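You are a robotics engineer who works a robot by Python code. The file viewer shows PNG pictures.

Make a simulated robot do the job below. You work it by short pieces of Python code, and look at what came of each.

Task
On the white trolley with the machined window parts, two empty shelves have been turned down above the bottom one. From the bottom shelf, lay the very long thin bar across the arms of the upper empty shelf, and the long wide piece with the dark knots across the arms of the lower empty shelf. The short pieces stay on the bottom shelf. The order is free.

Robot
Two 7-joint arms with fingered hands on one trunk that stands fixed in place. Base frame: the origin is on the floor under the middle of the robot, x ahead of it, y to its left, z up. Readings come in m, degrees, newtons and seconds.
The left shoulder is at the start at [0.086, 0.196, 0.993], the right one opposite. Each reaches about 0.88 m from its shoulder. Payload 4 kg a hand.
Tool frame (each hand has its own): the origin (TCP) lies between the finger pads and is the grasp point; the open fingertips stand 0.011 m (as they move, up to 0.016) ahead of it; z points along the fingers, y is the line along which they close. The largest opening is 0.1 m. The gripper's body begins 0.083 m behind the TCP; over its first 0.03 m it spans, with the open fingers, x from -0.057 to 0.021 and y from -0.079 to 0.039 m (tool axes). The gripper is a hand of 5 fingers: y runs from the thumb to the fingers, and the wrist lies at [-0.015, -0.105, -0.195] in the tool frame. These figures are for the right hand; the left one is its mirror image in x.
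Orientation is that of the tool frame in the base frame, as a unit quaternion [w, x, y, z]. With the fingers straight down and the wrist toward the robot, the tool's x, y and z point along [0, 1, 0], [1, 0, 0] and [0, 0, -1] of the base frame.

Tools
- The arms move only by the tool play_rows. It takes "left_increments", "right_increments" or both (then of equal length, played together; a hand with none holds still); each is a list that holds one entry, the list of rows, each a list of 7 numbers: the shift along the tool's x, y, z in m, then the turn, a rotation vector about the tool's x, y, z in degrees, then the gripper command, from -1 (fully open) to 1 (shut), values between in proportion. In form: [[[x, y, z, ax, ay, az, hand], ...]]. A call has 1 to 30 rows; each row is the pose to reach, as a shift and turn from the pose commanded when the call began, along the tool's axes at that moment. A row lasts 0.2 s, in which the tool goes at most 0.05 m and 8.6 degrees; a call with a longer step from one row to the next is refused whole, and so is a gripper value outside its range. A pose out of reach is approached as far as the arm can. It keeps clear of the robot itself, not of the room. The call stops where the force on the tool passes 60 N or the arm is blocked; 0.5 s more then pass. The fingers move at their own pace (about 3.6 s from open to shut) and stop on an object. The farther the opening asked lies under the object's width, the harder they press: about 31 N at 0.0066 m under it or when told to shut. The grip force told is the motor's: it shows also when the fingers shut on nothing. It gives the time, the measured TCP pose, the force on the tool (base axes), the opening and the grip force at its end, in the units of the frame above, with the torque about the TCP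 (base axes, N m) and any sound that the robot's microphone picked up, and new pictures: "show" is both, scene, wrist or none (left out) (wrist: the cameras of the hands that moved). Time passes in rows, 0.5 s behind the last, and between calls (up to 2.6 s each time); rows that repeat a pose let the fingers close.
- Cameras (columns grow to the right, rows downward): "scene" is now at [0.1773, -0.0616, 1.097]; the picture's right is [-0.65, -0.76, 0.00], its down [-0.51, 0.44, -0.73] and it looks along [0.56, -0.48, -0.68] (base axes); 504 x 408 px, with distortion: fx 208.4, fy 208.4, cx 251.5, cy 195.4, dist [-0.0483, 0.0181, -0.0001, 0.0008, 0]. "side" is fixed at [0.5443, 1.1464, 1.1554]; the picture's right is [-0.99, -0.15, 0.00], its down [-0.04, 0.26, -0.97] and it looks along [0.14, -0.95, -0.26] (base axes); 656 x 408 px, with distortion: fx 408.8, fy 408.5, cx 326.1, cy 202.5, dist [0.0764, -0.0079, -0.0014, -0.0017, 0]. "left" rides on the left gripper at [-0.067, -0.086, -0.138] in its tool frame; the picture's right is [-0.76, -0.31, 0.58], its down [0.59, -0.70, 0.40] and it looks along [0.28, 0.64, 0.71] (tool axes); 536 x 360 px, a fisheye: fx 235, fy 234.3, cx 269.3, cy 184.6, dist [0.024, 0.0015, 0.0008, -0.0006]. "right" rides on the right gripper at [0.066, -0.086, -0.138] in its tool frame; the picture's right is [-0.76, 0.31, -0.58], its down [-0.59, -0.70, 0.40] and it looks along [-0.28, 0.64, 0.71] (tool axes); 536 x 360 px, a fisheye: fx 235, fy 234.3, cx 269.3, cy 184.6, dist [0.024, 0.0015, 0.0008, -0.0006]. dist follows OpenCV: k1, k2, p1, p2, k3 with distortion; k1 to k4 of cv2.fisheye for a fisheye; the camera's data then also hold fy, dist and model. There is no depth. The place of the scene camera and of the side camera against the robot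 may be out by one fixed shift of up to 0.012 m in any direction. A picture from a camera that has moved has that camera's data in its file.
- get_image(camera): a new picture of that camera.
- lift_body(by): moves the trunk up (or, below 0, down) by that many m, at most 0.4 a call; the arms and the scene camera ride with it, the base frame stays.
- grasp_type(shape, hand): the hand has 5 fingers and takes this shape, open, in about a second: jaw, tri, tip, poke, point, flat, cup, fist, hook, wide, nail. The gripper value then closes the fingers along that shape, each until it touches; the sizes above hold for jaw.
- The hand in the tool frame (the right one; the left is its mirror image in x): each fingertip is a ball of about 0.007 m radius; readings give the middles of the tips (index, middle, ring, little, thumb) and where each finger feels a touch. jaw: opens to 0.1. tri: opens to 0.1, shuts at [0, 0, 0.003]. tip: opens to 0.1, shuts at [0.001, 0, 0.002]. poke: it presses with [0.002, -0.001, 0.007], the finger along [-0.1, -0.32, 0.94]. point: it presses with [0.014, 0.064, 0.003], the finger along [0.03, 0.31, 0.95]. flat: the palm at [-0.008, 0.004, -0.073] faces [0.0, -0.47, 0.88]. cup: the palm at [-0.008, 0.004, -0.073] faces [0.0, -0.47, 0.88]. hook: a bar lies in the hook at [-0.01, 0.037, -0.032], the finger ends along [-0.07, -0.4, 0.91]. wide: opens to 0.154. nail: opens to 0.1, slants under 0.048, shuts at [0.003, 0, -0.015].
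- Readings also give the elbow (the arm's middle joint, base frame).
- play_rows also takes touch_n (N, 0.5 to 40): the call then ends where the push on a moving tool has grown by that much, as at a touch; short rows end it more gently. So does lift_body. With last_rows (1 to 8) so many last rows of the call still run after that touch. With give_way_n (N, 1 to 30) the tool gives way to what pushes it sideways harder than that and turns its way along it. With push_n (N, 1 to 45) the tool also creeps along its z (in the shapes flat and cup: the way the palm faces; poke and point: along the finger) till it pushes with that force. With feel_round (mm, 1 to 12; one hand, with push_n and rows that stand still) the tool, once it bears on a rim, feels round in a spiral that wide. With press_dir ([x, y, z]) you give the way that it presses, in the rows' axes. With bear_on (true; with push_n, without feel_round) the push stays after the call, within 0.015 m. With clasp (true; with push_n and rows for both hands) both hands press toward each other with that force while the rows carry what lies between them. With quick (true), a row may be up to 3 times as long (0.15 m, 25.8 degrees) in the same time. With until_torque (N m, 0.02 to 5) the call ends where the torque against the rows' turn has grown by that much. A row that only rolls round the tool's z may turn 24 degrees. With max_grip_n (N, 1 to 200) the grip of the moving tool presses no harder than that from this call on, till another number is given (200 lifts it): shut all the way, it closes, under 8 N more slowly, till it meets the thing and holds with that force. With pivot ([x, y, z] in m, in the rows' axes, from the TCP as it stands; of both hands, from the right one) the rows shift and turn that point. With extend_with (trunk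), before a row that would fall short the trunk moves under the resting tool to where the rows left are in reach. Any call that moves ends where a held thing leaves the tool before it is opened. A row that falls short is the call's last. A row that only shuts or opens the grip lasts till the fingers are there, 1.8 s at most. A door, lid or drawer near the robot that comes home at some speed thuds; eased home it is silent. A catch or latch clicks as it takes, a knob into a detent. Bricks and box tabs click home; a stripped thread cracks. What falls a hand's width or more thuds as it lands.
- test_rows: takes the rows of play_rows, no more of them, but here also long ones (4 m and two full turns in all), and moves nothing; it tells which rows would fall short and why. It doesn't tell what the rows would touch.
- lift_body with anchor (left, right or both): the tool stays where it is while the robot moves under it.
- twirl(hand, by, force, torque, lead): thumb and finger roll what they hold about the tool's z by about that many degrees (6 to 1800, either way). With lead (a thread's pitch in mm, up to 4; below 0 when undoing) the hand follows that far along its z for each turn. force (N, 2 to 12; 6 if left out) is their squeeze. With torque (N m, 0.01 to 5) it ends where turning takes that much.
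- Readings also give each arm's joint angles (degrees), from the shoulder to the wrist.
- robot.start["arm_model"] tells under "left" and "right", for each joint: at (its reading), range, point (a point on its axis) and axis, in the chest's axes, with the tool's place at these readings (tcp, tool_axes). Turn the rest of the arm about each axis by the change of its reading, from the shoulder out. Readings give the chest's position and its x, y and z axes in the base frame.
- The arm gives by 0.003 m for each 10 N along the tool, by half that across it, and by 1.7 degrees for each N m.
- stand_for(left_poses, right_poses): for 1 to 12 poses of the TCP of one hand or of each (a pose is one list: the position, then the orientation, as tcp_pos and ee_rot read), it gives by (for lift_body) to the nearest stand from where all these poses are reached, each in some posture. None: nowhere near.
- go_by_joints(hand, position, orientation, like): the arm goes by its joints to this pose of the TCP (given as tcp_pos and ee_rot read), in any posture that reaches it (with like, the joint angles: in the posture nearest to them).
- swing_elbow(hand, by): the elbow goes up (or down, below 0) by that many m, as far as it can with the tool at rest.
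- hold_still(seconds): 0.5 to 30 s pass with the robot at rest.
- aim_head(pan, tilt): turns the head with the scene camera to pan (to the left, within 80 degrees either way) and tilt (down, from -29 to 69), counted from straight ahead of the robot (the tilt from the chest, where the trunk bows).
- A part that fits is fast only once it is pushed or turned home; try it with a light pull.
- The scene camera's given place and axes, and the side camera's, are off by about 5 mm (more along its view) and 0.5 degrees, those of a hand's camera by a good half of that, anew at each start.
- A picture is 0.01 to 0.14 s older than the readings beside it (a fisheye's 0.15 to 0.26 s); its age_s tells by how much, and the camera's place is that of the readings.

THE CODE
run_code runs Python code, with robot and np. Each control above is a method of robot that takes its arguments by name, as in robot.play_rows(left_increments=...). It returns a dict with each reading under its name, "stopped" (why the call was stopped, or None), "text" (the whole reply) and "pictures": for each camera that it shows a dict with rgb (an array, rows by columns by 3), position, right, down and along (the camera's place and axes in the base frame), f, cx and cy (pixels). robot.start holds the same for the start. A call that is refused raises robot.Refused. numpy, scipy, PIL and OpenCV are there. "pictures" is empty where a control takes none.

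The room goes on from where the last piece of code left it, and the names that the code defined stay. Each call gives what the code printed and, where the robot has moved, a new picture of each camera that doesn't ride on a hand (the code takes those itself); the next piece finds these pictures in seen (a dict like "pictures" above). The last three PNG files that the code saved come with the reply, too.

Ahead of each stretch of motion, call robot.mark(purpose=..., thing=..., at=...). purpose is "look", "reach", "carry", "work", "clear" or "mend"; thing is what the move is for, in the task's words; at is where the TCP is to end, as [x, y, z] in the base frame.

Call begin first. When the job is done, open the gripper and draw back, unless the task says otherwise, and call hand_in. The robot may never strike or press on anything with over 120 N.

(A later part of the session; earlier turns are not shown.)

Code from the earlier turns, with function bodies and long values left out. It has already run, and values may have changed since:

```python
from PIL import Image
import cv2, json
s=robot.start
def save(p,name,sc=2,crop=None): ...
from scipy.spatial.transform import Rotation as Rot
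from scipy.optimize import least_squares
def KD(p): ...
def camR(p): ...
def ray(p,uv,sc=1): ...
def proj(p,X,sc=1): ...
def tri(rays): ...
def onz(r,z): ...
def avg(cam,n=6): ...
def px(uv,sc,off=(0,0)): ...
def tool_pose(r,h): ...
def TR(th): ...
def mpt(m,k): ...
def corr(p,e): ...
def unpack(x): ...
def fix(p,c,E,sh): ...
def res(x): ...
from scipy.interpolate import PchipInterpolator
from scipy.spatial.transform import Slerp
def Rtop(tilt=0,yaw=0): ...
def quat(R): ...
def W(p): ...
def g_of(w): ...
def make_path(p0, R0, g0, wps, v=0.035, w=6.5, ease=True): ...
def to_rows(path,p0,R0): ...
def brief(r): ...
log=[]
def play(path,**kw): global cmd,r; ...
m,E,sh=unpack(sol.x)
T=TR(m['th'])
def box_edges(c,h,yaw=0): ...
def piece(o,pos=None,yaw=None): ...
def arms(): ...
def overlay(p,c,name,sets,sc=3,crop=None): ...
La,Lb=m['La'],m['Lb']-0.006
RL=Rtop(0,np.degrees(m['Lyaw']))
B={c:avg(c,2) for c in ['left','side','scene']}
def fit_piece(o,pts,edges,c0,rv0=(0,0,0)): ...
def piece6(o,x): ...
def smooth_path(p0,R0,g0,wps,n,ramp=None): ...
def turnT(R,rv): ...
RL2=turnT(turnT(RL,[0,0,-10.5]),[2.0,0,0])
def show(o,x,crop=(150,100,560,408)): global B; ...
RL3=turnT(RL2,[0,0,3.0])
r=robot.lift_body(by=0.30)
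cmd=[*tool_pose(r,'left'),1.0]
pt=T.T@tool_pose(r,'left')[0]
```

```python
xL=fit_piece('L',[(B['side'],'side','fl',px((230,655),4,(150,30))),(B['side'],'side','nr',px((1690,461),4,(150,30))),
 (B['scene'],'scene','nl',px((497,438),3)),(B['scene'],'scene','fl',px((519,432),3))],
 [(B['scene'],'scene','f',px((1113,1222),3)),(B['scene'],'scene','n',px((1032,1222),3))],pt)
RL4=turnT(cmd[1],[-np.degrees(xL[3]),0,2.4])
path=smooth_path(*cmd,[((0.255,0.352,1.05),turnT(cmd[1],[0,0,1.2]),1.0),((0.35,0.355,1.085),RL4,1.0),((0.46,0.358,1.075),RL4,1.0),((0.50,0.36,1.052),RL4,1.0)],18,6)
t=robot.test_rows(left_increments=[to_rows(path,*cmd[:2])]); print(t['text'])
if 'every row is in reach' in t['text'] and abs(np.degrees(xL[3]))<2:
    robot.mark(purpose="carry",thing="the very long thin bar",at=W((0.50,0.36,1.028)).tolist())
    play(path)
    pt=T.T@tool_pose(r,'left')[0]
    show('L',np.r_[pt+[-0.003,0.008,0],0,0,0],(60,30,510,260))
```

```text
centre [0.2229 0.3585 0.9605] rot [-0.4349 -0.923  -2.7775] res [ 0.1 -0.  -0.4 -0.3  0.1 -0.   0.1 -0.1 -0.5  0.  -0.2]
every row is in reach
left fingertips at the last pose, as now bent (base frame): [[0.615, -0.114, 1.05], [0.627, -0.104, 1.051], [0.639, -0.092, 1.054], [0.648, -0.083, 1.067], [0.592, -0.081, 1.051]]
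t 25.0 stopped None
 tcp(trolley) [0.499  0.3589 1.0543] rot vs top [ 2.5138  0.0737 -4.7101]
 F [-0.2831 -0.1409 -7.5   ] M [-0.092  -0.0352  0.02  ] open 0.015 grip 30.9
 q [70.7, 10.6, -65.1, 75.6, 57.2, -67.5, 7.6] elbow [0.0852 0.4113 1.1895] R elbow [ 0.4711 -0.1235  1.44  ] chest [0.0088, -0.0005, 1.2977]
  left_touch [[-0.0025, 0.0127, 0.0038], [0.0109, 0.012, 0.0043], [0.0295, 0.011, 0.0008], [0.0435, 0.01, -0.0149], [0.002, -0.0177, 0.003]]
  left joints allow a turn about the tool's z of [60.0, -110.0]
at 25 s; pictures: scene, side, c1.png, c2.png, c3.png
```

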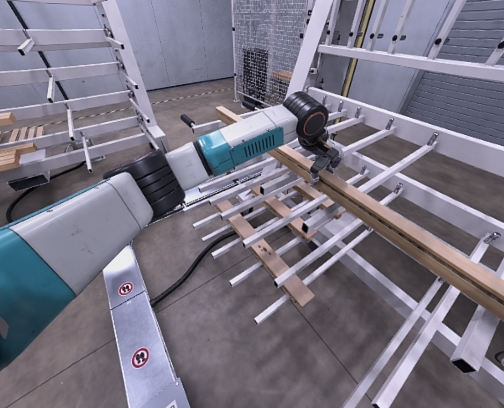

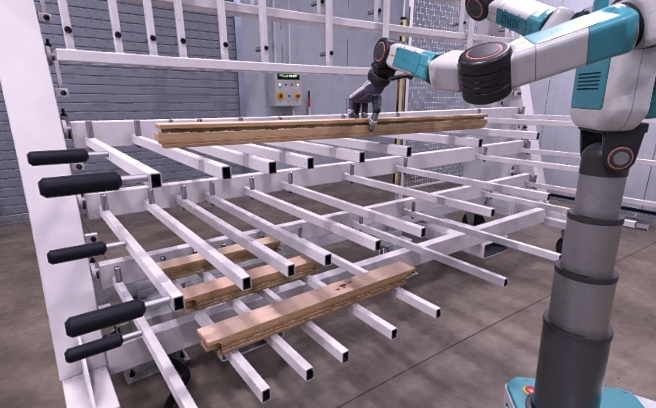

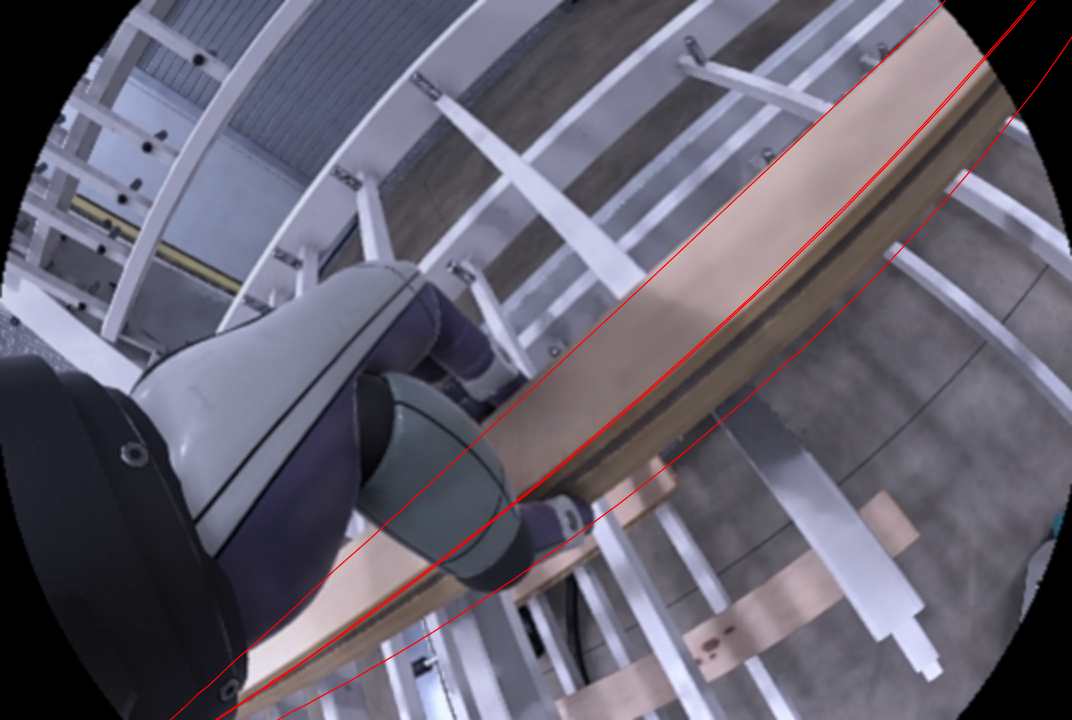

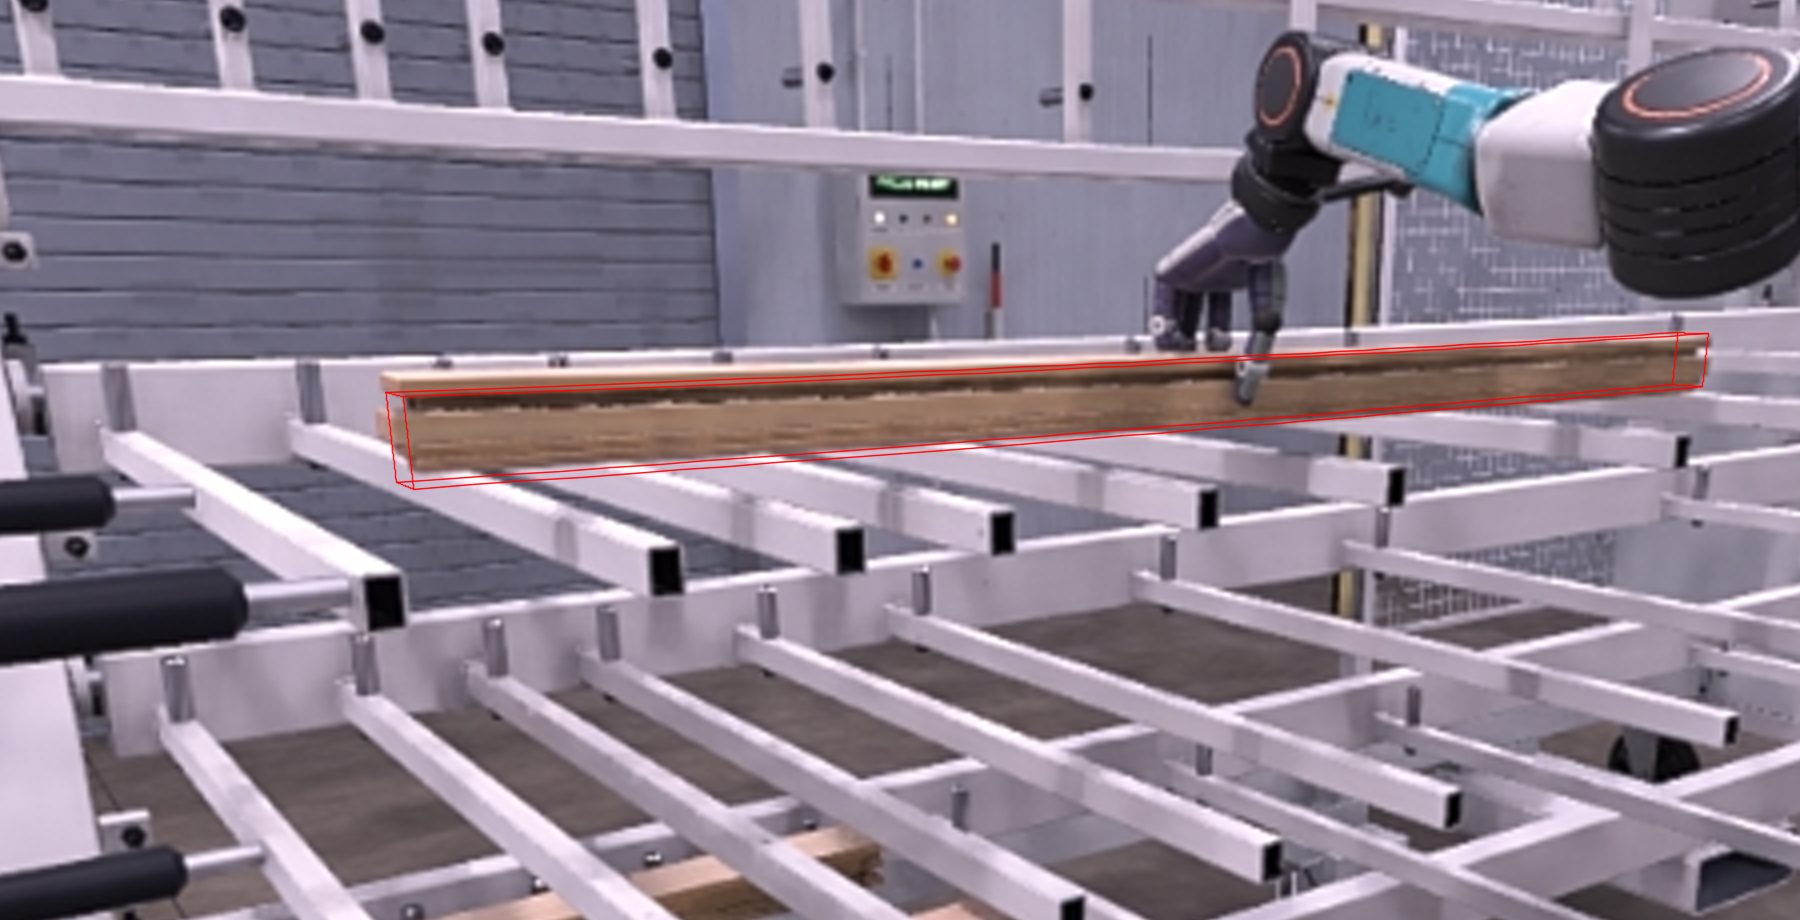

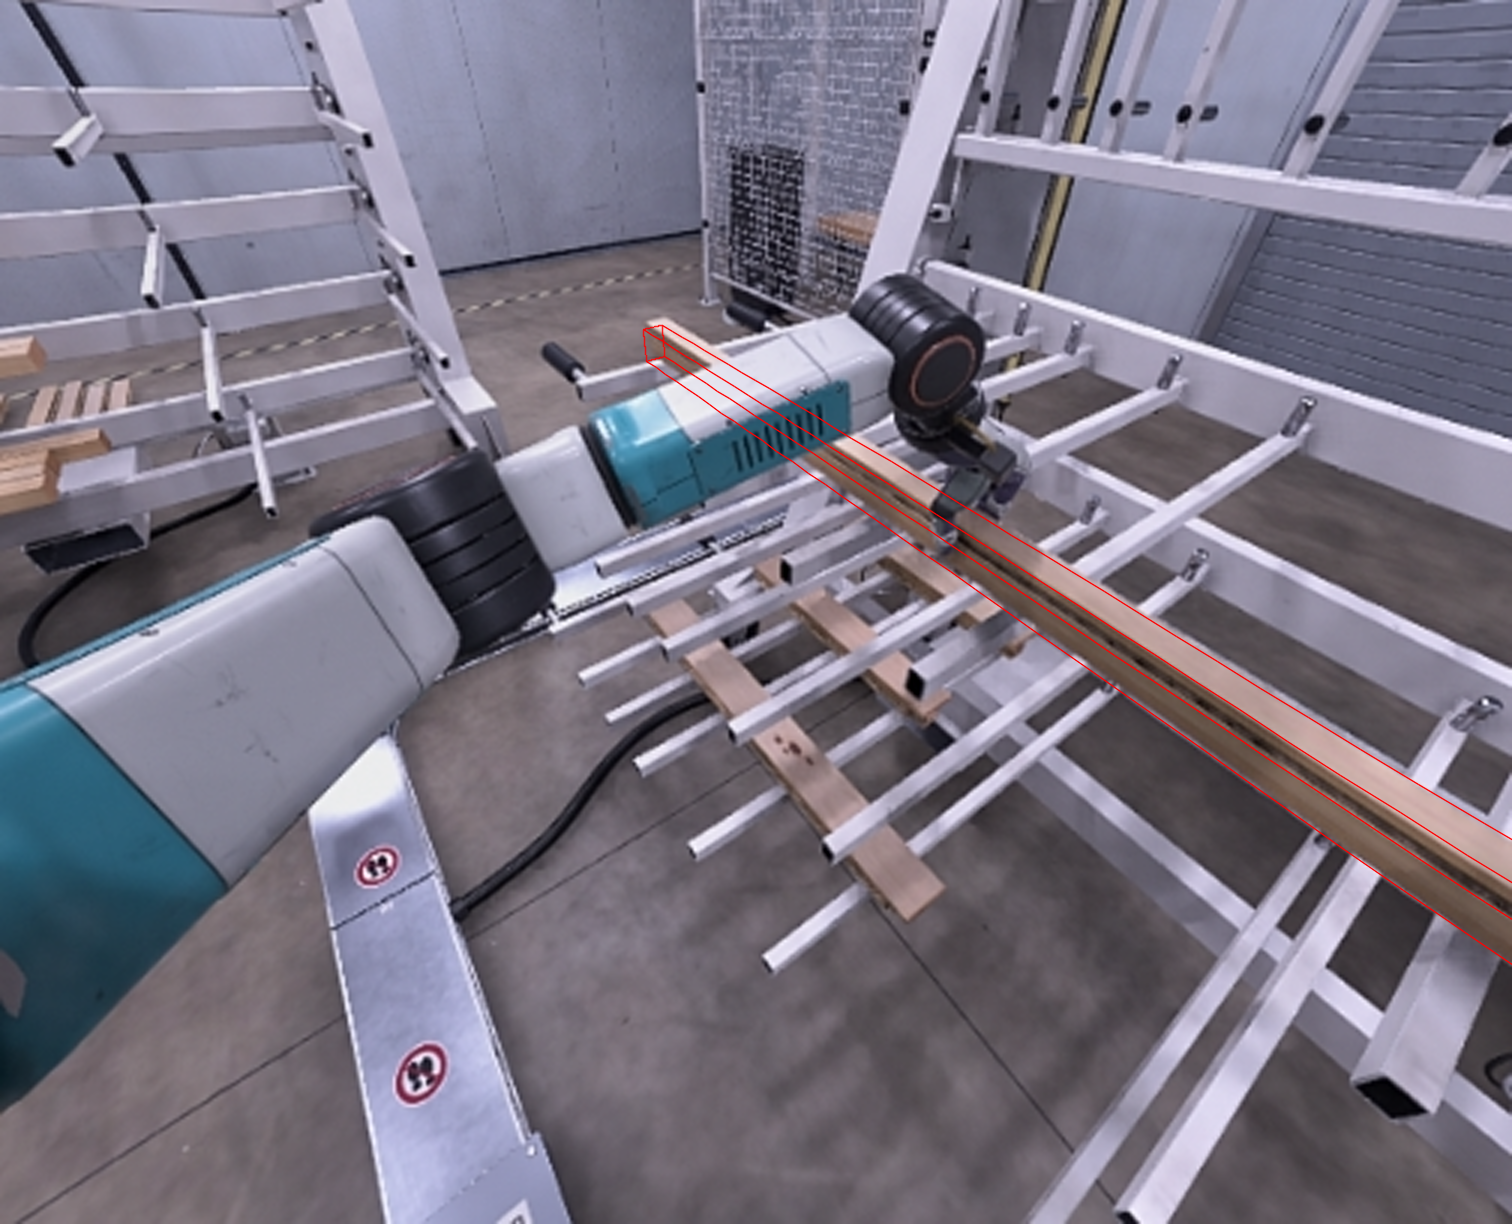

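```python
RL5=turnT(RL4,[-0.6,0,0.2])
play(smooth_path(*cmd,[((0.50,0.36,1.022),RL5,1.0)],9,3),touch_n=7)
print(r['text'][:600])
pt=T.T@tool_pose(r,'left')[0]
show('L',np.r_[pt[0]-0.003,pt[1]+0.008,m['zU']+0.04,0,0,0],(60,30,510,260))
```

```text
t 27.4 stopped stopped in row 9 (left hand): the force on the tool changed by as much as was asked; the commanded pose now lies on the row's line, as far along as the tool got
 tcp(trolley) [0.5003 0.3587 1.0316] rot vs top [ 2.0456  0.1436 -4.6028]
 F [-0.4936  0.7787 -4.1   ] M [-0.0424  0.0284 -0.04  ] open 0.015 grip 31.0
 q [68.5, 10.3, -65.6, 74.2, 56.3, -65.4, 6.8] elbow [0.0854 0.409  1.1768] R elbow [ 0.4711 -0.1235  1.44  ] chest [0.0086, -0.0004, 1.2976]
  left_touch [[-0.0032, 0.0127, 0.0039], [0.0114, 0.0123, 0.0043], [0.0296, 0.0112, 0.0012], [0.0441, 0.0101, -0.0142], [0.002, -0.0176, 0.0028]]
  left joints allow a turn about the tool's z of [60.0, -110.0]
  stopped in row 9 (left hand) the force on the tool changed by as much as was asked; the commanded pose now lies on the row's line, as far along as the tool got
t: 27.4
left_tcp_pos: [0.6076, -0.0991, 1.0316]
left_ee_rot: [-0.008, 0.938, 0.346, 0.016]
left_force: [0.2, 0.9, -4.1]
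left_torque: [-0.01, 0.05, -0.04]
left_opening: 0.015
left_grip_force: 31.0
left_shape: jaw
left_fingertips: [[-0.0028, 0.0172, 0.004], [0.0124, 0.0173, 0.0041], [0.0298, 0.0161, 0.0009], [0.0438, 0.0143, -0.0119], [0.0003, -0.0236, 0.0028]]
left_touch: [[-0.0032, 0.0127, 0.0039], [0.0114, 0.0123, 0.0043], [0.0296, 0.0112, 0.0012], [0.0441, 0.0101, -0.0142], [0.002, -0.0176, 0.0028]]
left_joint angles: [68.5, 10.3, -65.6, 74.2, 56.3, -65.4, 6.8]
left_elbow: [0.3492, 0.2294, 1
at 27 s; pictures: scene, side, c1.png, c2.png, c3.png
```

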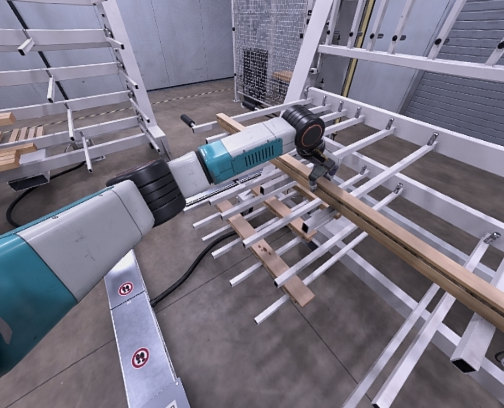

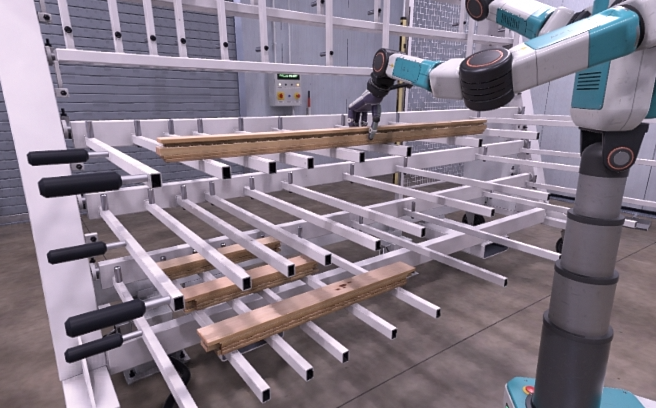

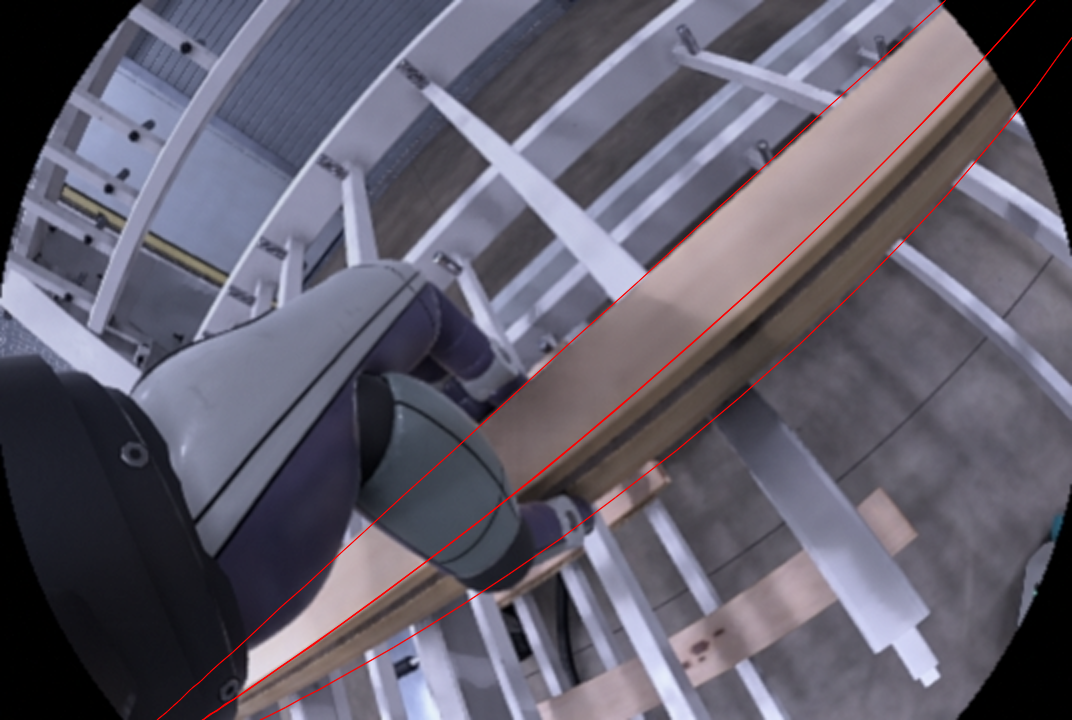

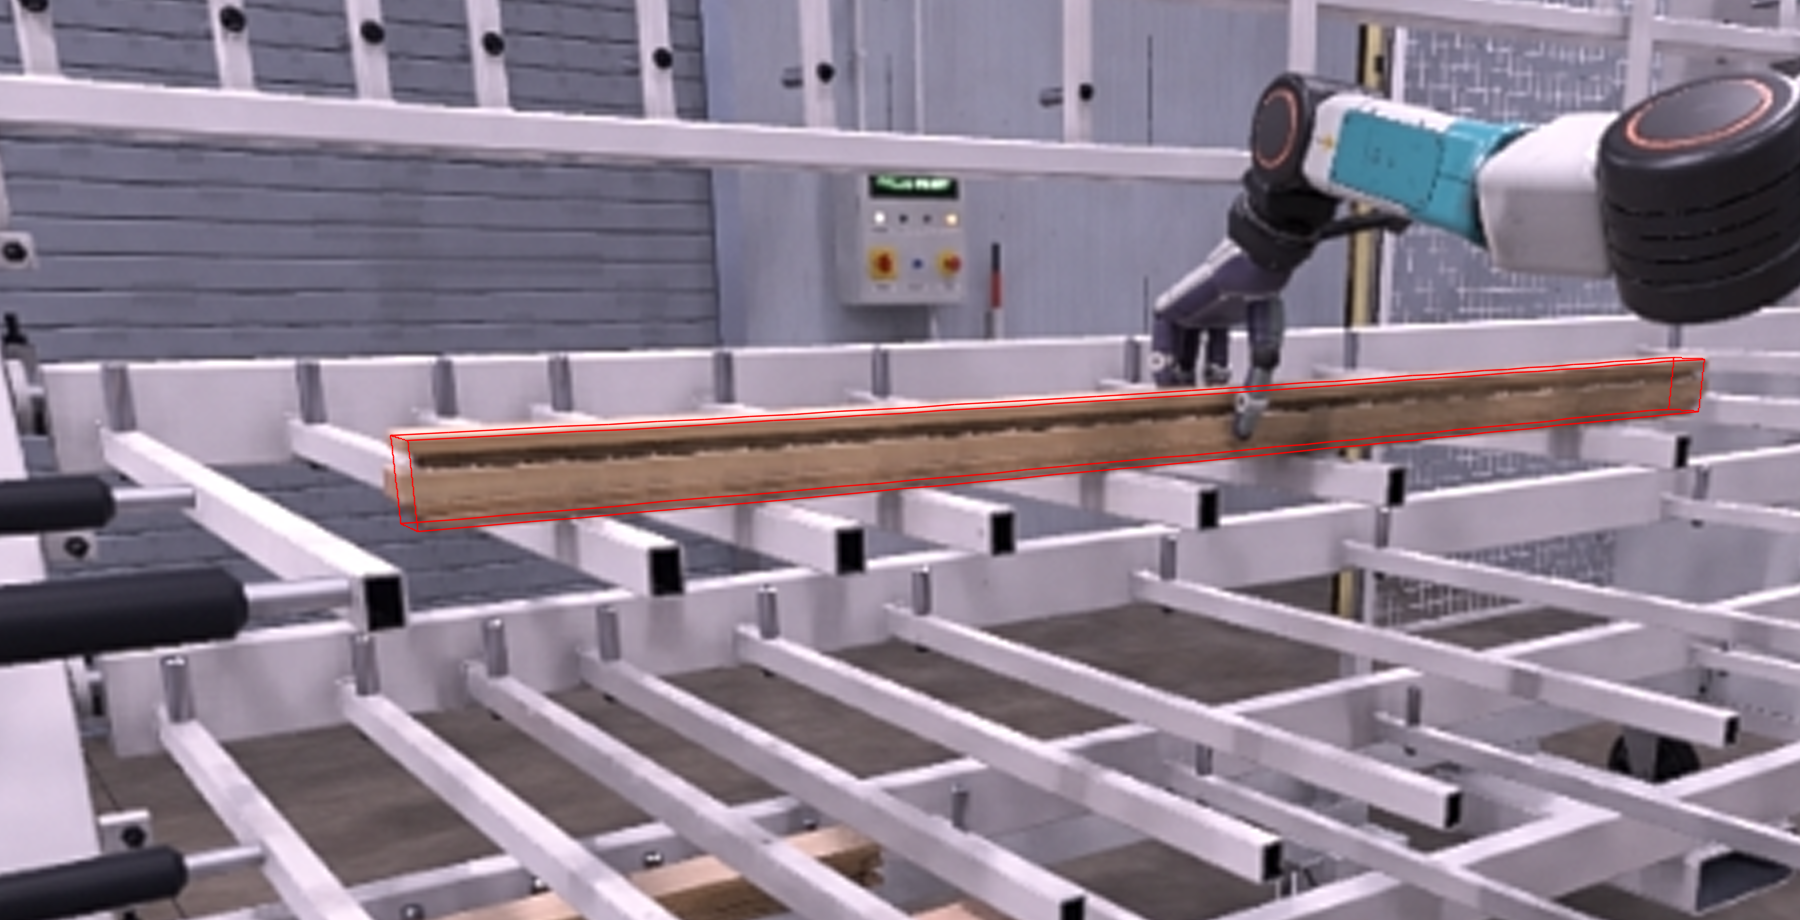

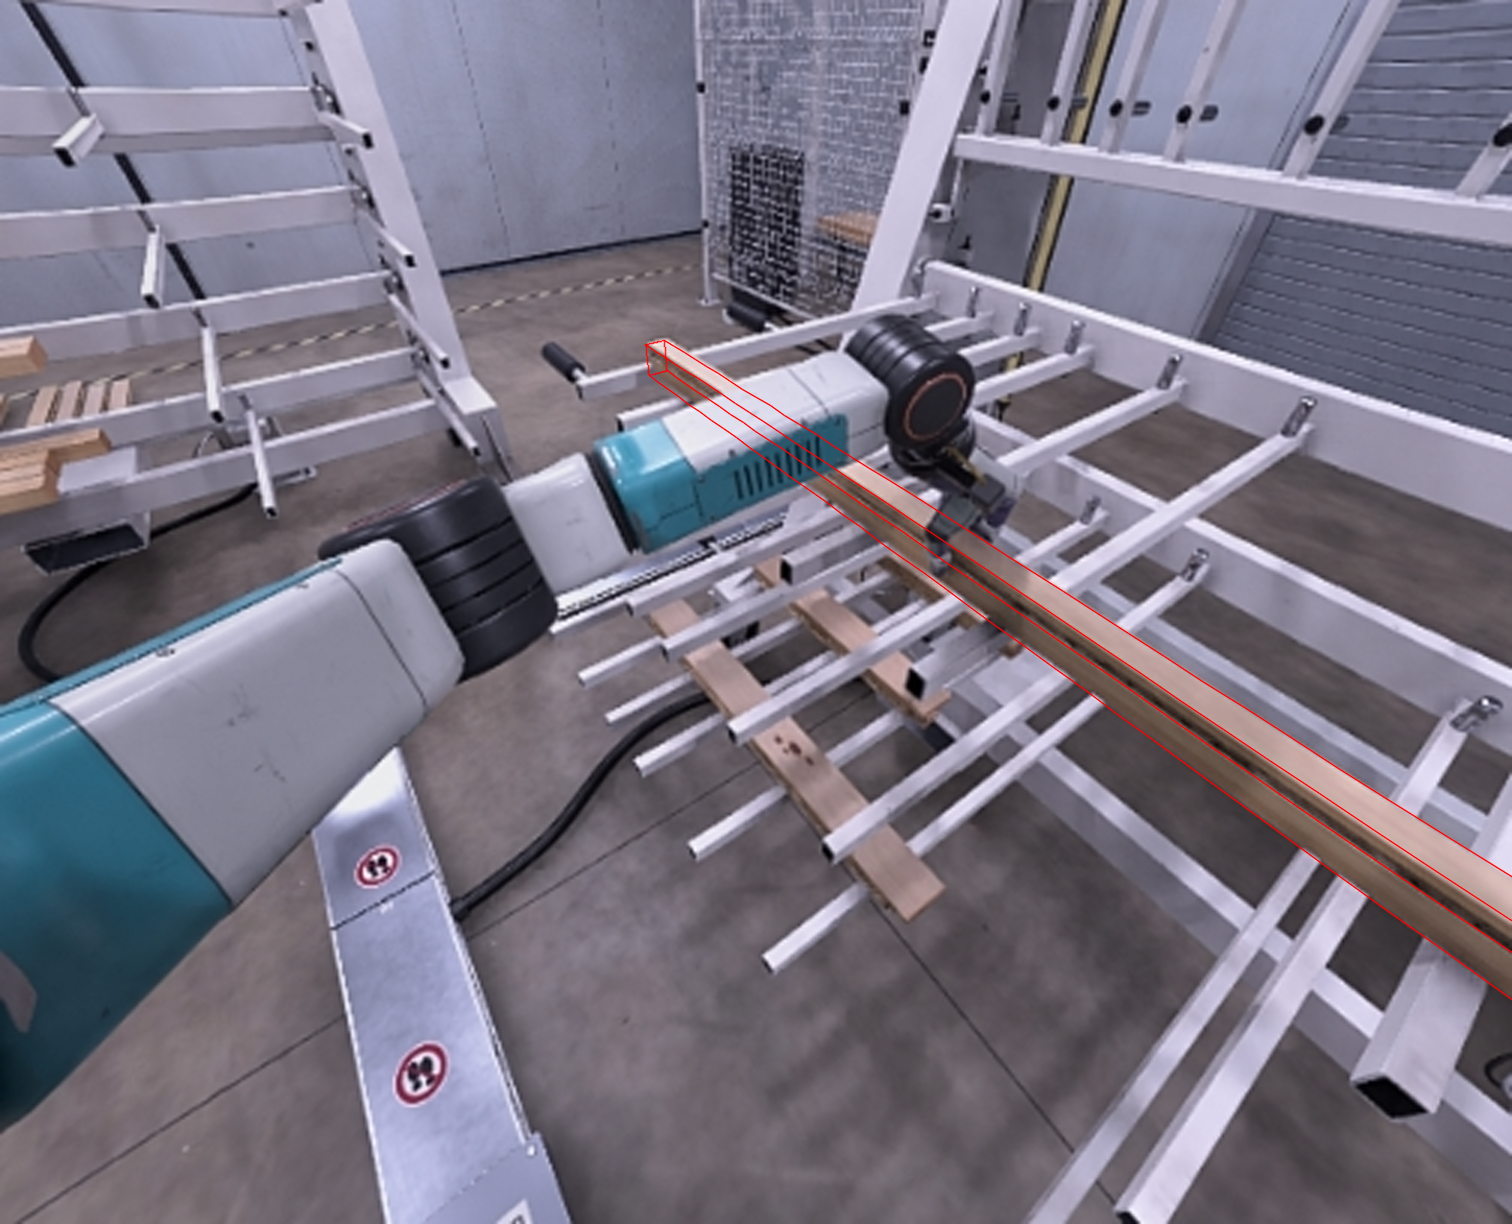

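```python
AM=s['arm_model']
def chestT(r):
    C=np.array(r['chest axes']).T; u,_,vt=np.linalg.svd(C); return np.array(r['chest position']),u@vt
def fk(h,q,ch):
    a=AM[h]; R=np.eye(3); t=np.zeros(3); pts=[];axs=[]
    for i in range(7):
        p=np.array(a['point'][i]); ax=np.array(a['axis'][i]); ax=ax/np.linalg.norm(ax)
        pts.append(R@p+t); axs.append(R@ax)
        Ri=Rot.from_rotvec(ax*np.radians(q[i]-a['at'][i])).as_matrix()
        t=t+R@(p-Ri@p); R=R@Ri
    c,C=ch
    return np.array(pts)@C.T+c,np.array(axs)@C.T,C@(R@np.array(a['tcp'])+t)+c,C@R@np.array(a['tool_axes']).T
def cyl(c,ax,rad,h0,h1,n=24,k=5):
    u=np.cross(ax,[0.3,0.5,0.8]);u/=np.linalg.norm(u);v=np.cross(ax,u)
    return np.array([c+ax*h+rad*(np.cos(t)*u+np.sin(t)*v) for h in np.linspace(h0,h1,k) for t in np.linspace(0,2*np.pi,n,endpoint=False)])
def boxlink(p0,p1,ax,hw,hh,k=12):
    d=(p1-p0)/np.linalg.norm(p1-p0); u=ax-d*(ax@d); u/=np.linalg.norm(u); v=np.cross(d,u)
    return np.array([p+i*hw*u+j*hh*v for p in np.linspace(p0,p1,k) for i in(-1,0,1) for j in(-1,0,1) if i or j])
def body(h,q,ch):
    P,A,p,R=fk(h,q,ch); sx=-1 if h=='left' else 1
    cc=p+R@np.array([sx*0.071,-0.096,-0.149])
    sph=np.array([[i,j,k] for i in(-1,0,1) for j in(-1,0,1) for k in(-1,0,1) if i or j or k],float); sph/=np.linalg.norm(sph,axis=1)[:,None]
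    d7=(P[6]-P[5])/np.linalg.norm(P[6]-P[5]); d3=(P[2]-P[1])/np.linalg.norm(P[2]-P[1])
    return {'j6':cyl(P[5],A[5],0.037,-0.038,0.038),'j7':cyl(P[5],d7,0.036,0.03,0.085),'cam':cc+0.021*sph,'fore':boxlink(P[4],P[5],A[5],0.033,0.033),
            'elb':cyl(P[3],A[3],0.05,-0.052,0.052),'upper':boxlink(P[2],P[1]+d3*0.31,A[3],0.043,0.043)}
def dots(p,c,name,X,sc=3,crop=None):
    im=cv2.resize(np.asarray(p['rgb'],np.uint8),None,fx=sc,fy=sc,interpolation=cv2.INTER_CUBIC)
    for u in proj(fix(p,c,E,sh),X,sc):
        if np.isfinite(u).all() and np.abs(u).max()<9000: cv2.circle(im,tuple(int(x) for x in u),2,(255,255,0),-1)
    if crop: im=im[int(crop[1]*sc):int(crop[3]*sc),int(crop[0]*sc):int(crop[2]*sc)]
    Image.fromarray(im).save(name)
print(fk('left',r['left_joint angles'],chestT(r))[2],r['left_tcp_pos'])
X=np.vstack(list(body('left',r['left_joint angles'],chestT(r)).values()))
dots(B['scene'],'scene','c1.png',X,4,(0,80,380,330)); dots(B['side'],'side','c2.png',X,5,(330,0,656,160))
def boxd(X,c,h): return np.linalg.norm(np.maximum(np.abs(X-c)-h,0),axis=1).min()
def clear(X):
    X=X@T; return min((boxd(X,np.array([m['a'+l]+0.37,m['b%d'%i],m['z'+l]]),np.array([0.37,0.01,0.015])),l+str(i)) for l in 'UMB' for i in range(1,9))
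def ik(h,p,R,ch,q0):
    lo,hi=np.array(AM[h]['range']).T
    def f(q):
        _,_,pp,RR=fk(h,q,ch); return np.r_[(pp-p)*1000,np.degrees(Rot.from_matrix(R.T@RR).as_rotvec())*5,(q-q0)*0.01]
    so=least_squares(f,np.clip(q0,lo+.1,hi-.1),bounds=(lo,hi)); return so.x,np.abs(so.fun[:6]).max()
ch0=chestT(s); ch1=(np.array([0.055,0,1.04]),Rot.from_rotvec([0,np.radians(10),0]).as_matrix())
for tilt in (0,10,15,20):
  for yaw in (-4,0):
    for z in (0.576,0.596):
        q,e=ik('left',W((m['Wa'],0.558,z)),Rtop(tilt,yaw),ch1,np.array([62,30,-80,90,35,-50,30.]))
        bd=body('left',q,ch1); print(tilt,yaw,z,q.round(),round(e,2),{k:(round(float(clear(v)[0]),3),clear(v)[1]) for k,v in bd.items() if k in('j6','j7','cam','fore')})
```

```text
[ 0.607  -0.0997  1.0306] [0.6076, -0.0991, 1.0316]
0 -4 0.576 [ 63.  19. -60.  49.  74. -46. -35.] 0.01 {'j6': (0.0, 'M4'), 'j7': (0.017, 'M4'), 'cam': (0.009, 'M5'), 'fore': (0.015, 'M4')}
0 -4 0.596 [ 65.  21. -61.  53.  74. -48. -31.] 0.0 {'j6': (0.005, 'M4'), 'j7': (0.017, 'M4'), 'cam': (0.0, 'M5'), 'fore': (0.022, 'M4')}
0 0 0.576 [ 64.  20. -63.  51.  72. -44. -27.] 0.0 {'j6': (0.008, 'M4'), 'j7': (0.022, 'M4'), 'cam': (0.003, 'M5'), 'fore': (0.023, 'M4')}
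0 0 0.596 [ 65.  22. -64.  55.  71. -45. -23.] 0.0 {'j6': (0.012, 'M4'), 'j7': (0.022, 'M4'), 'cam': (0.0, 'M5'), 'fore': (0.028, 'M4')}
10 -4 0.576 [ 58.  22. -54.  53.  80. -39. -43.] 0.0 {'j6': (0.009, 'M4'), 'j7': (0.02, 'M4'), 'cam': (0.025, 'M5'), 'fore': (0.034, 'M4')}
10 -4 0.596 [ 59.  24. -56.  58.  79. -40. -38.] 0.0 {'j6': (0.001, 'M4'), 'j7': (0.015, 'M4'), 'cam': (0.008, 'M5'), 'fore': (0.032, 'M4')}
10 0 0.576 [ 58.  24. -59.  57.  77. -35. -33.] 0.0 {'j6': (0.009, 'M4'), 'j7': (0.027, 'M4'), 'cam': (0.022, 'M5'), 'fore': (0.034, 'M4')}
10 0 0.596 [ 60.  26. -61.  61.  76. -36. -29.] 0.0 {'j6': (0.009, 'M4'), 'j7': (0.023, 'M4'), 'cam': (0.004, 'M5'), 'fore': (0.034, 'M4')}
15 -4 0.576 [ 54.  22. -49.  54.  83. -37. -50.] 0.0 {'j6': (0.022, 'M4'), 'j7': (0.025, 'M4'), 'cam': (0.039, 'M5'), 'fore': (0.046, 'M4')}
15 -4 0.596 [ 55.  25. -51.  59.  82. -37. -45.] 0.0 {'j6': (0.017, 'M4'), 'j7': (0.015, 'M4'), 'cam': (0.02, 'M5'), 'fore': (0.046, 'M4')}
15 0 0.576 [ 55.  24. -55.  58.  80. -32. -40.] 0.0 {'j6': (0.028, 'M4'), 'j7': (0.031, 'M4'), 'cam': (0.035, 'M5'), 'fore': (0.05, 'M4')}
15 0 0.596 [ 57.  27. -58.  62.  79. -32. -34.] 0.0 {'j6': (0.018, 'M4'), 'j7': (0.024, 'M4'), 'cam': (0.018, 'M5'), 'fore': (0.048, 'M4')}
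20 -4 0.576 [ 50.  21. -42.  55.  87. -37. -58.] 0.01 {'j6': (0.034, 'M4'), 'j7': (0.032, 'M4'), 'cam': (0.054, 'M5'), 'fore': (0.058, 'M4')}
20 -4 0.596 [ 51.  24. -45.  59.  86. -36. -53.] 0.0 {'j6': (0.03, 'M4'), 'j7': (0.021, 'M4'), 'cam': (0.035, 'M5'), 'fore': (0.058, 'M4')}
20 0 0.576 [ 50.  24. -48.  58.  84. -31. -49.] 0.01 {'j6': (0.043, 'M4'), 'j7': (0.04, 'M4'), 'cam': (0.05, 'M5'), 'fore': (0.062, 'M5')}
20 0 0.596 [ 52.  26. -51.  62.  83. -30. -43.] 0.0 {'j6': (0.035, 'M4'), 'j7': (0.031, 'M4'), 'cam': (0.033, 'M5'), 'fore': (0.057, 'M5')}
at 27 s; pictures: c1.png, c2.png
```

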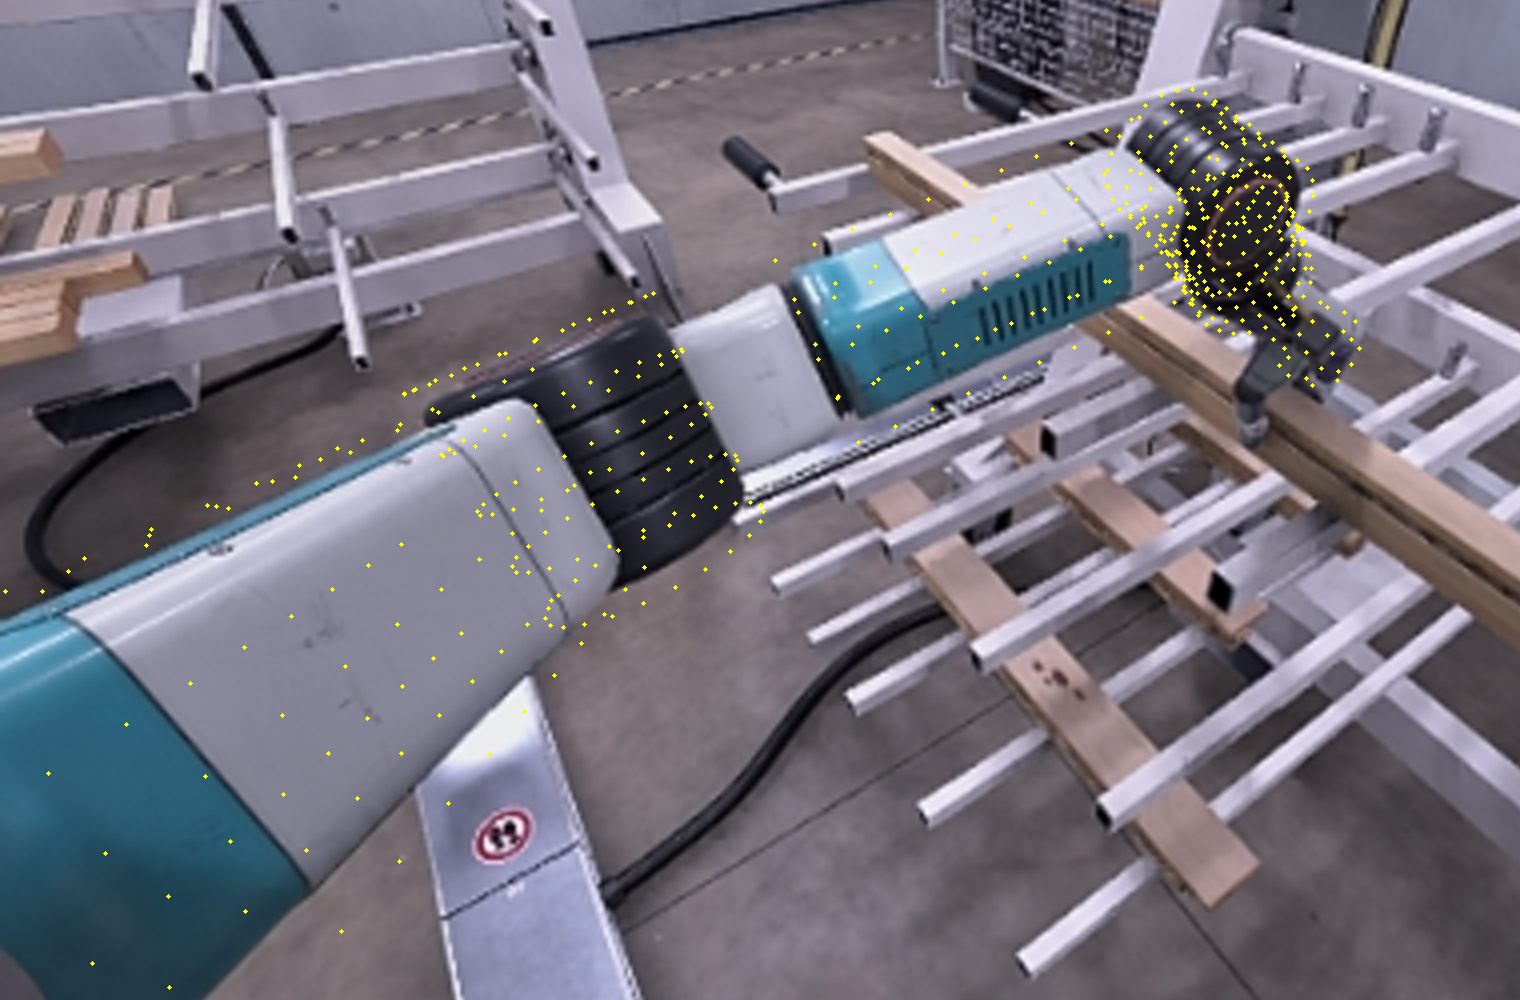

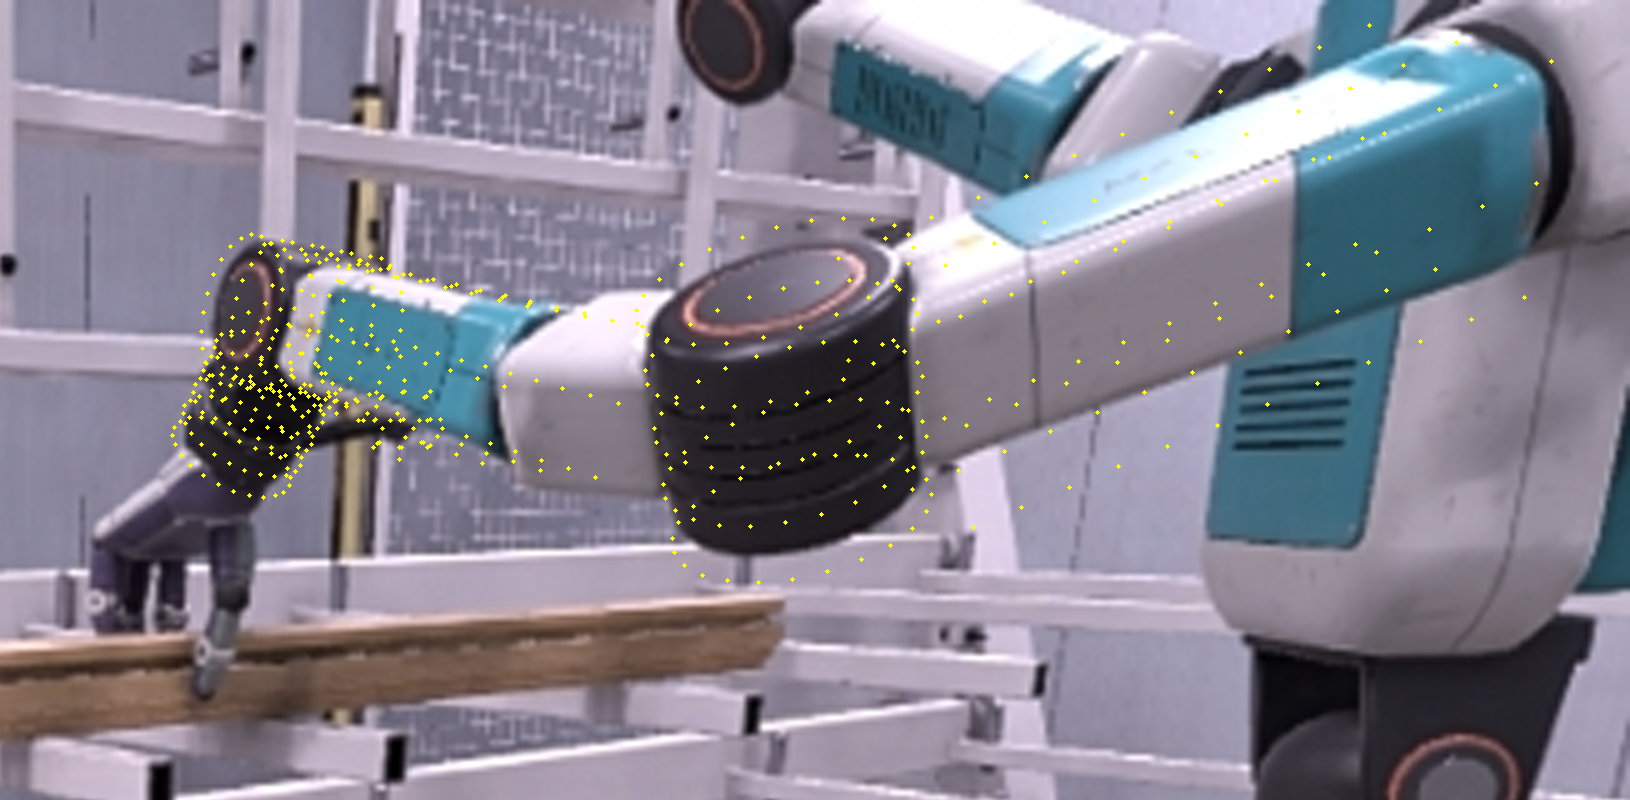

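```python
Wa,Wb=m['Wa'],m['Wb']-0.010
p0=cmd[0]+np.array([0,0,-0.001]); pt=T.T@p0
go=g_of(0.06)
path=[(p0,cmd[1],1.0),(p0,cmd[1],go)]
path+=smooth_path(p0,cmd[1],go,[((pt[0]-0.002,pt[1],1.075),cmd[1],g_of(0.075)),((0.44,0.375,1.10),Rtop(5,-2),g_of(0.09)),((0.31,0.44,1.07),Rtop(16),-1.0),((0.235,0.52,0.98),Rtop(26),-1.0),((0.22,Wb-0.01,0.89),Rtop(30),-1.0)],18,3)
t=robot.test_rows(left_increments=[to_rows(path,*cmd[:2])]); print(t['text'])
def handpts(p,R,w=0.1):
    y=w/2+0.016
    L=[[x,yy,z] for x in np.linspace(-0.015,0.052,5) for yy,z in [(y,0.011),(y-0.016,0.011),(y,-0.02),(y-0.004,-0.045),(0.04,-0.085),(0,-0.115),(-0.04,-0.14)]]+[[x,yy,z] for x in(-0.012,0.01) for yy,z in [(-y,0.011),(-y+0.016,0.011),(-y,-0.03),(-0.06,-0.07)]]
    return p+np.array(L)@R.T
def check(path,ch=None,q=None):
    ch=ch or chestT(r); q=np.array(r['left_joint angles']) if q is None else q; out=[]
    for p,R,g in path:
        q,e=ik('left',p,R,ch,q); bd=body('left',q,ch); bd['hand']=handpts(p,R,max((1-g)*0.05,0.03))
        c=min((clear(v),k) for k,v in bd.items()); out.append((round(float(c[0][0]),3),c[0][1],c[1]))
    print(out,q.round()); return min(o[0] for o in out)
c=check(path)
if 'every row is in reach' in t['text'] and c>0.025:
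    robot.mark(purpose="clear",thing="the very long thin bar",at=path[-1][0].tolist())
    play(path)
    Lplaced=np.array([0.497,0.367,m['zU']+0.04])
    for dz,bow in((0.25,10),(0.25,13)):
        ch=(np.array([0.002+0.296*np.sin(np.radians(bow)),0,1.2976-dz]),Rot.from_rotvec([0,np.radians(bow),0]).as_matrix())
        pr,Rr=tool_pose(r,'right'); q,e=ik('right',pr-[0,0,dz],Rr,ch,np.array(s['right_joint angles']))
        print(q.round(),e,{k:round(boxd(v@T,Lplaced,np.array([0.016,0.59,0.024])),3) for k,v in body('right',q,ch).items()})
```

```text
every row is in reach
left fingertips at the last pose, as now bent (base frame): [[0.551, 0.22, 0.892], [0.562, 0.231, 0.892], [0.573, 0.245, 0.894], [0.576, 0.26, 0.904], [0.529, 0.247, 0.873]]
[(0.039, 'U6', 'hand'), (0.038, 'U6', 'hand'), (0.042, 'U6', 'hand'), (0.058, 'U6', 'hand'), (0.077, 'U6', 'hand'), (0.094, 'U6', 'hand'), (0.094, 'U5', 'hand'), (0.089, 'U5', 'hand'), (0.082, 'U5', 'hand'), (0.076, 'U5', 'hand'), (0.071, 'U5', 'hand'), (0.069, 'U5', 'hand'), (0.066, 'U5', 'hand'), (0.069, 'U5', 'hand'), (0.077, 'U5', 'hand'), (0.089, 'U5', 'hand'), (0.1, 'U5', 'hand'), (0.111, 'U4', 'hand'), (0.119, 'U4', 'hand'), (0.123, 'U4', 'hand')] [ 18.  50. -33.  87. 113. -29. -69.]
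t 33.0 stopped None
 tcp(trolley) [0.2172 0.5463 0.8894] rot vs top [ -0.3468 -29.87     0.2185]
 F [-0.4941  0.4958 -0.3   ] M [-0.     -0.0283  0.02  ] open 0.0993 grip 0.0
 q [19.0, 52.0, -35.1, 87.7, 115.8, -27.0, -69.5] elbow [-0.2383  0.4073  1.0889] R elbow [ 0.4714 -0.1223  1.4423] chest [0.0066, -0.0006, 1.2971]
  left joints allow a turn about the tool's z of [150.0, -10.0]
[ 138.   51.  -67.   83.   88. -113.   32.] 9.5381018194729e-05 {'j6': np.float64(0.356), 'j7': np.float64(0.314), 'cam': np.float64(0.339), 'fore': np.float64(0.206), 'elb': np.float64(0.075), 'upper': np.float64(0.045)}
[ 141.   52.  -66.   86.   89. -115.   34.] 2.0491831731472843e-05 {'j6': np.float64(0.356), 'j7': np.float64(0.314), 'cam': np.float64(0.339), 'fore': np.float64(0.205), 'elb': np.float64(0.073), 'upper': np.float64(0.038)}
at 33 s; pictures: scene, side
```

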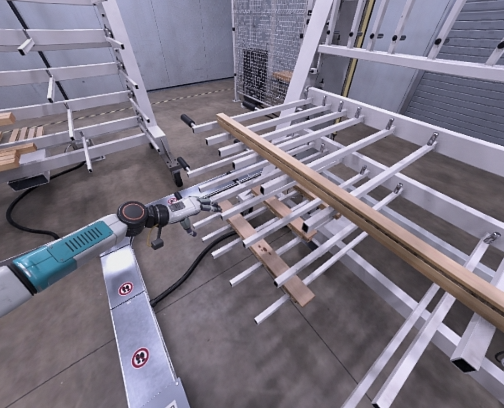

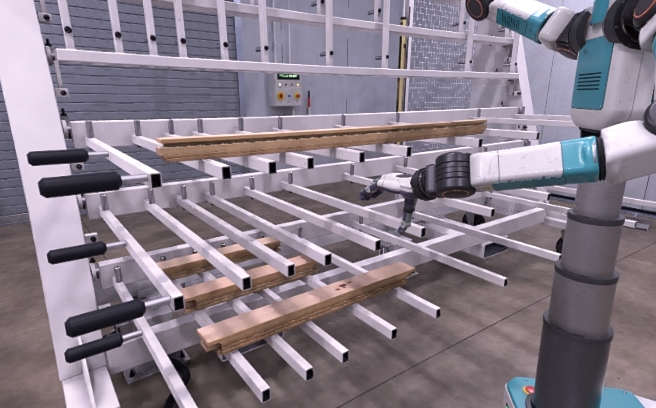

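```python
poses=[[*W((Wa,Wb,0.576)).tolist(),*quat(Rtop(13))],[*W((Wa-0.003,Wb,0.60)).tolist(),*quat(Rtop(31))]]
print(robot.stand_for(left_poses=poses)['text'])
poses=[[*W((Wa+0.02,Wb+0.02,0.556)).tolist(),*quat(Rtop(13))]]
print(robot.stand_for(left_poses=poses)['text'])
print(r['right_joint angles'],r['right_tcp_pos'],r['chest axes'])
```

```text
by: -0.4
by: -0.4
[121.2, 44.5, -57.4, 75.4, 77.1, -115.0, 26.6] [0.4925, -0.3009, 1.5141] [[0.9997, 0.0, -0.0228], [0.0, 1.0, 0.0], [0.0228, 0.0, 0.9997]]
at 33 s; pictures: scene, side
```

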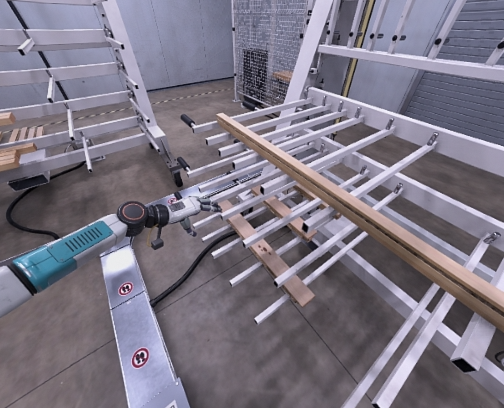

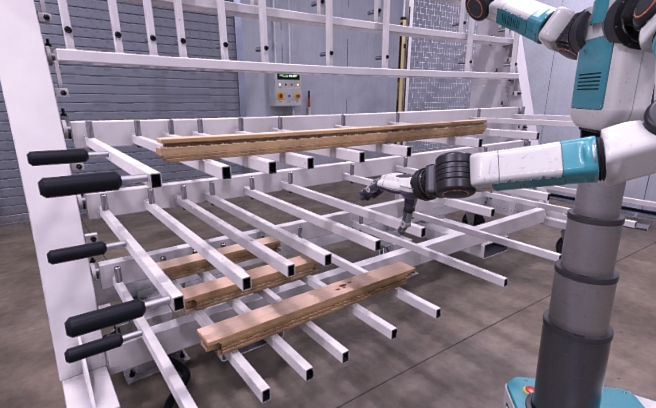

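```python
for dz in (0.02,0.04,0.06,0.08,0.1,0.14,0.18,0.22,0.24,0.26,0.28):
    print(dz,robot.stand_for(left_poses=[[*W((Wa,Wb,0.576+dz)).tolist(),*quat(Rtop(13))]])['text'])
for dz in (0.22,0.24,0.25,0.26,0.28):
    pa=make_path(*cmd,[((Wa,Wb,0.60+dz),Rtop(31),-1.0),((Wa,Wb,0.576+dz),Rtop(13),-1.0)])
    print(dz,robot.test_rows(left_increments=[to_rows(pa,*cmd[:2])])['text'].split('\nleft fing')[0],ik('left',pa[-1][0],pa[-1][1],chestT(r),np.array(r['left_joint angles'])))
```

```text
0.02 by: -0.4
0.04 by: -0.4
0.06 by: -0.4
0.08 by: -0.4
0.1 by: -0.4
0.14 by: -0.3
0.18 by: -0.3
0.22 by: -0.3
0.24 by: -0.3
0.26 by: -0.3
0.28 by: -0.3
0.22 left hand would fall short: row 11, 12 (row 11: the arm is stretched; short by 0.004 m and 3.0 degrees; the last pose is in reach with the trunk moved by -0.1 m; with extend_with the robot looks for a place from which the rows are in reach) (array([ 57.8931,   4.6013, -48.4445,  10.5935, 104.4596, -36.0174, -81.0677]), np.float64(5.615384691750158))
0.24 every row is in reach (array([ 57.3966,   7.8043, -51.2998,  18.2822, 100.9304, -36.493 , -72.5634]), np.float64(0.020935475318117902))
0.25 every row is in reach (array([ 56.2742,  11.1872, -53.9895,  26.2326,  97.8287, -35.7425, -64.8828]), np.float64(0.008445233453668877))
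0.26 every row is in reach (array([ 55.9807,  13.3977, -55.4618,  31.2449,  95.4341, -35.5666, -59.6634]), np.float64(0.005460594533324148))
0.28 every row is in reach (array([ 56.0633,  16.6035, -56.955 ,  38.4716,  91.2564, -35.9749, -51.726 ]), np.float64(0.003010775830314394))
at 33 s; pictures: scene, side
```

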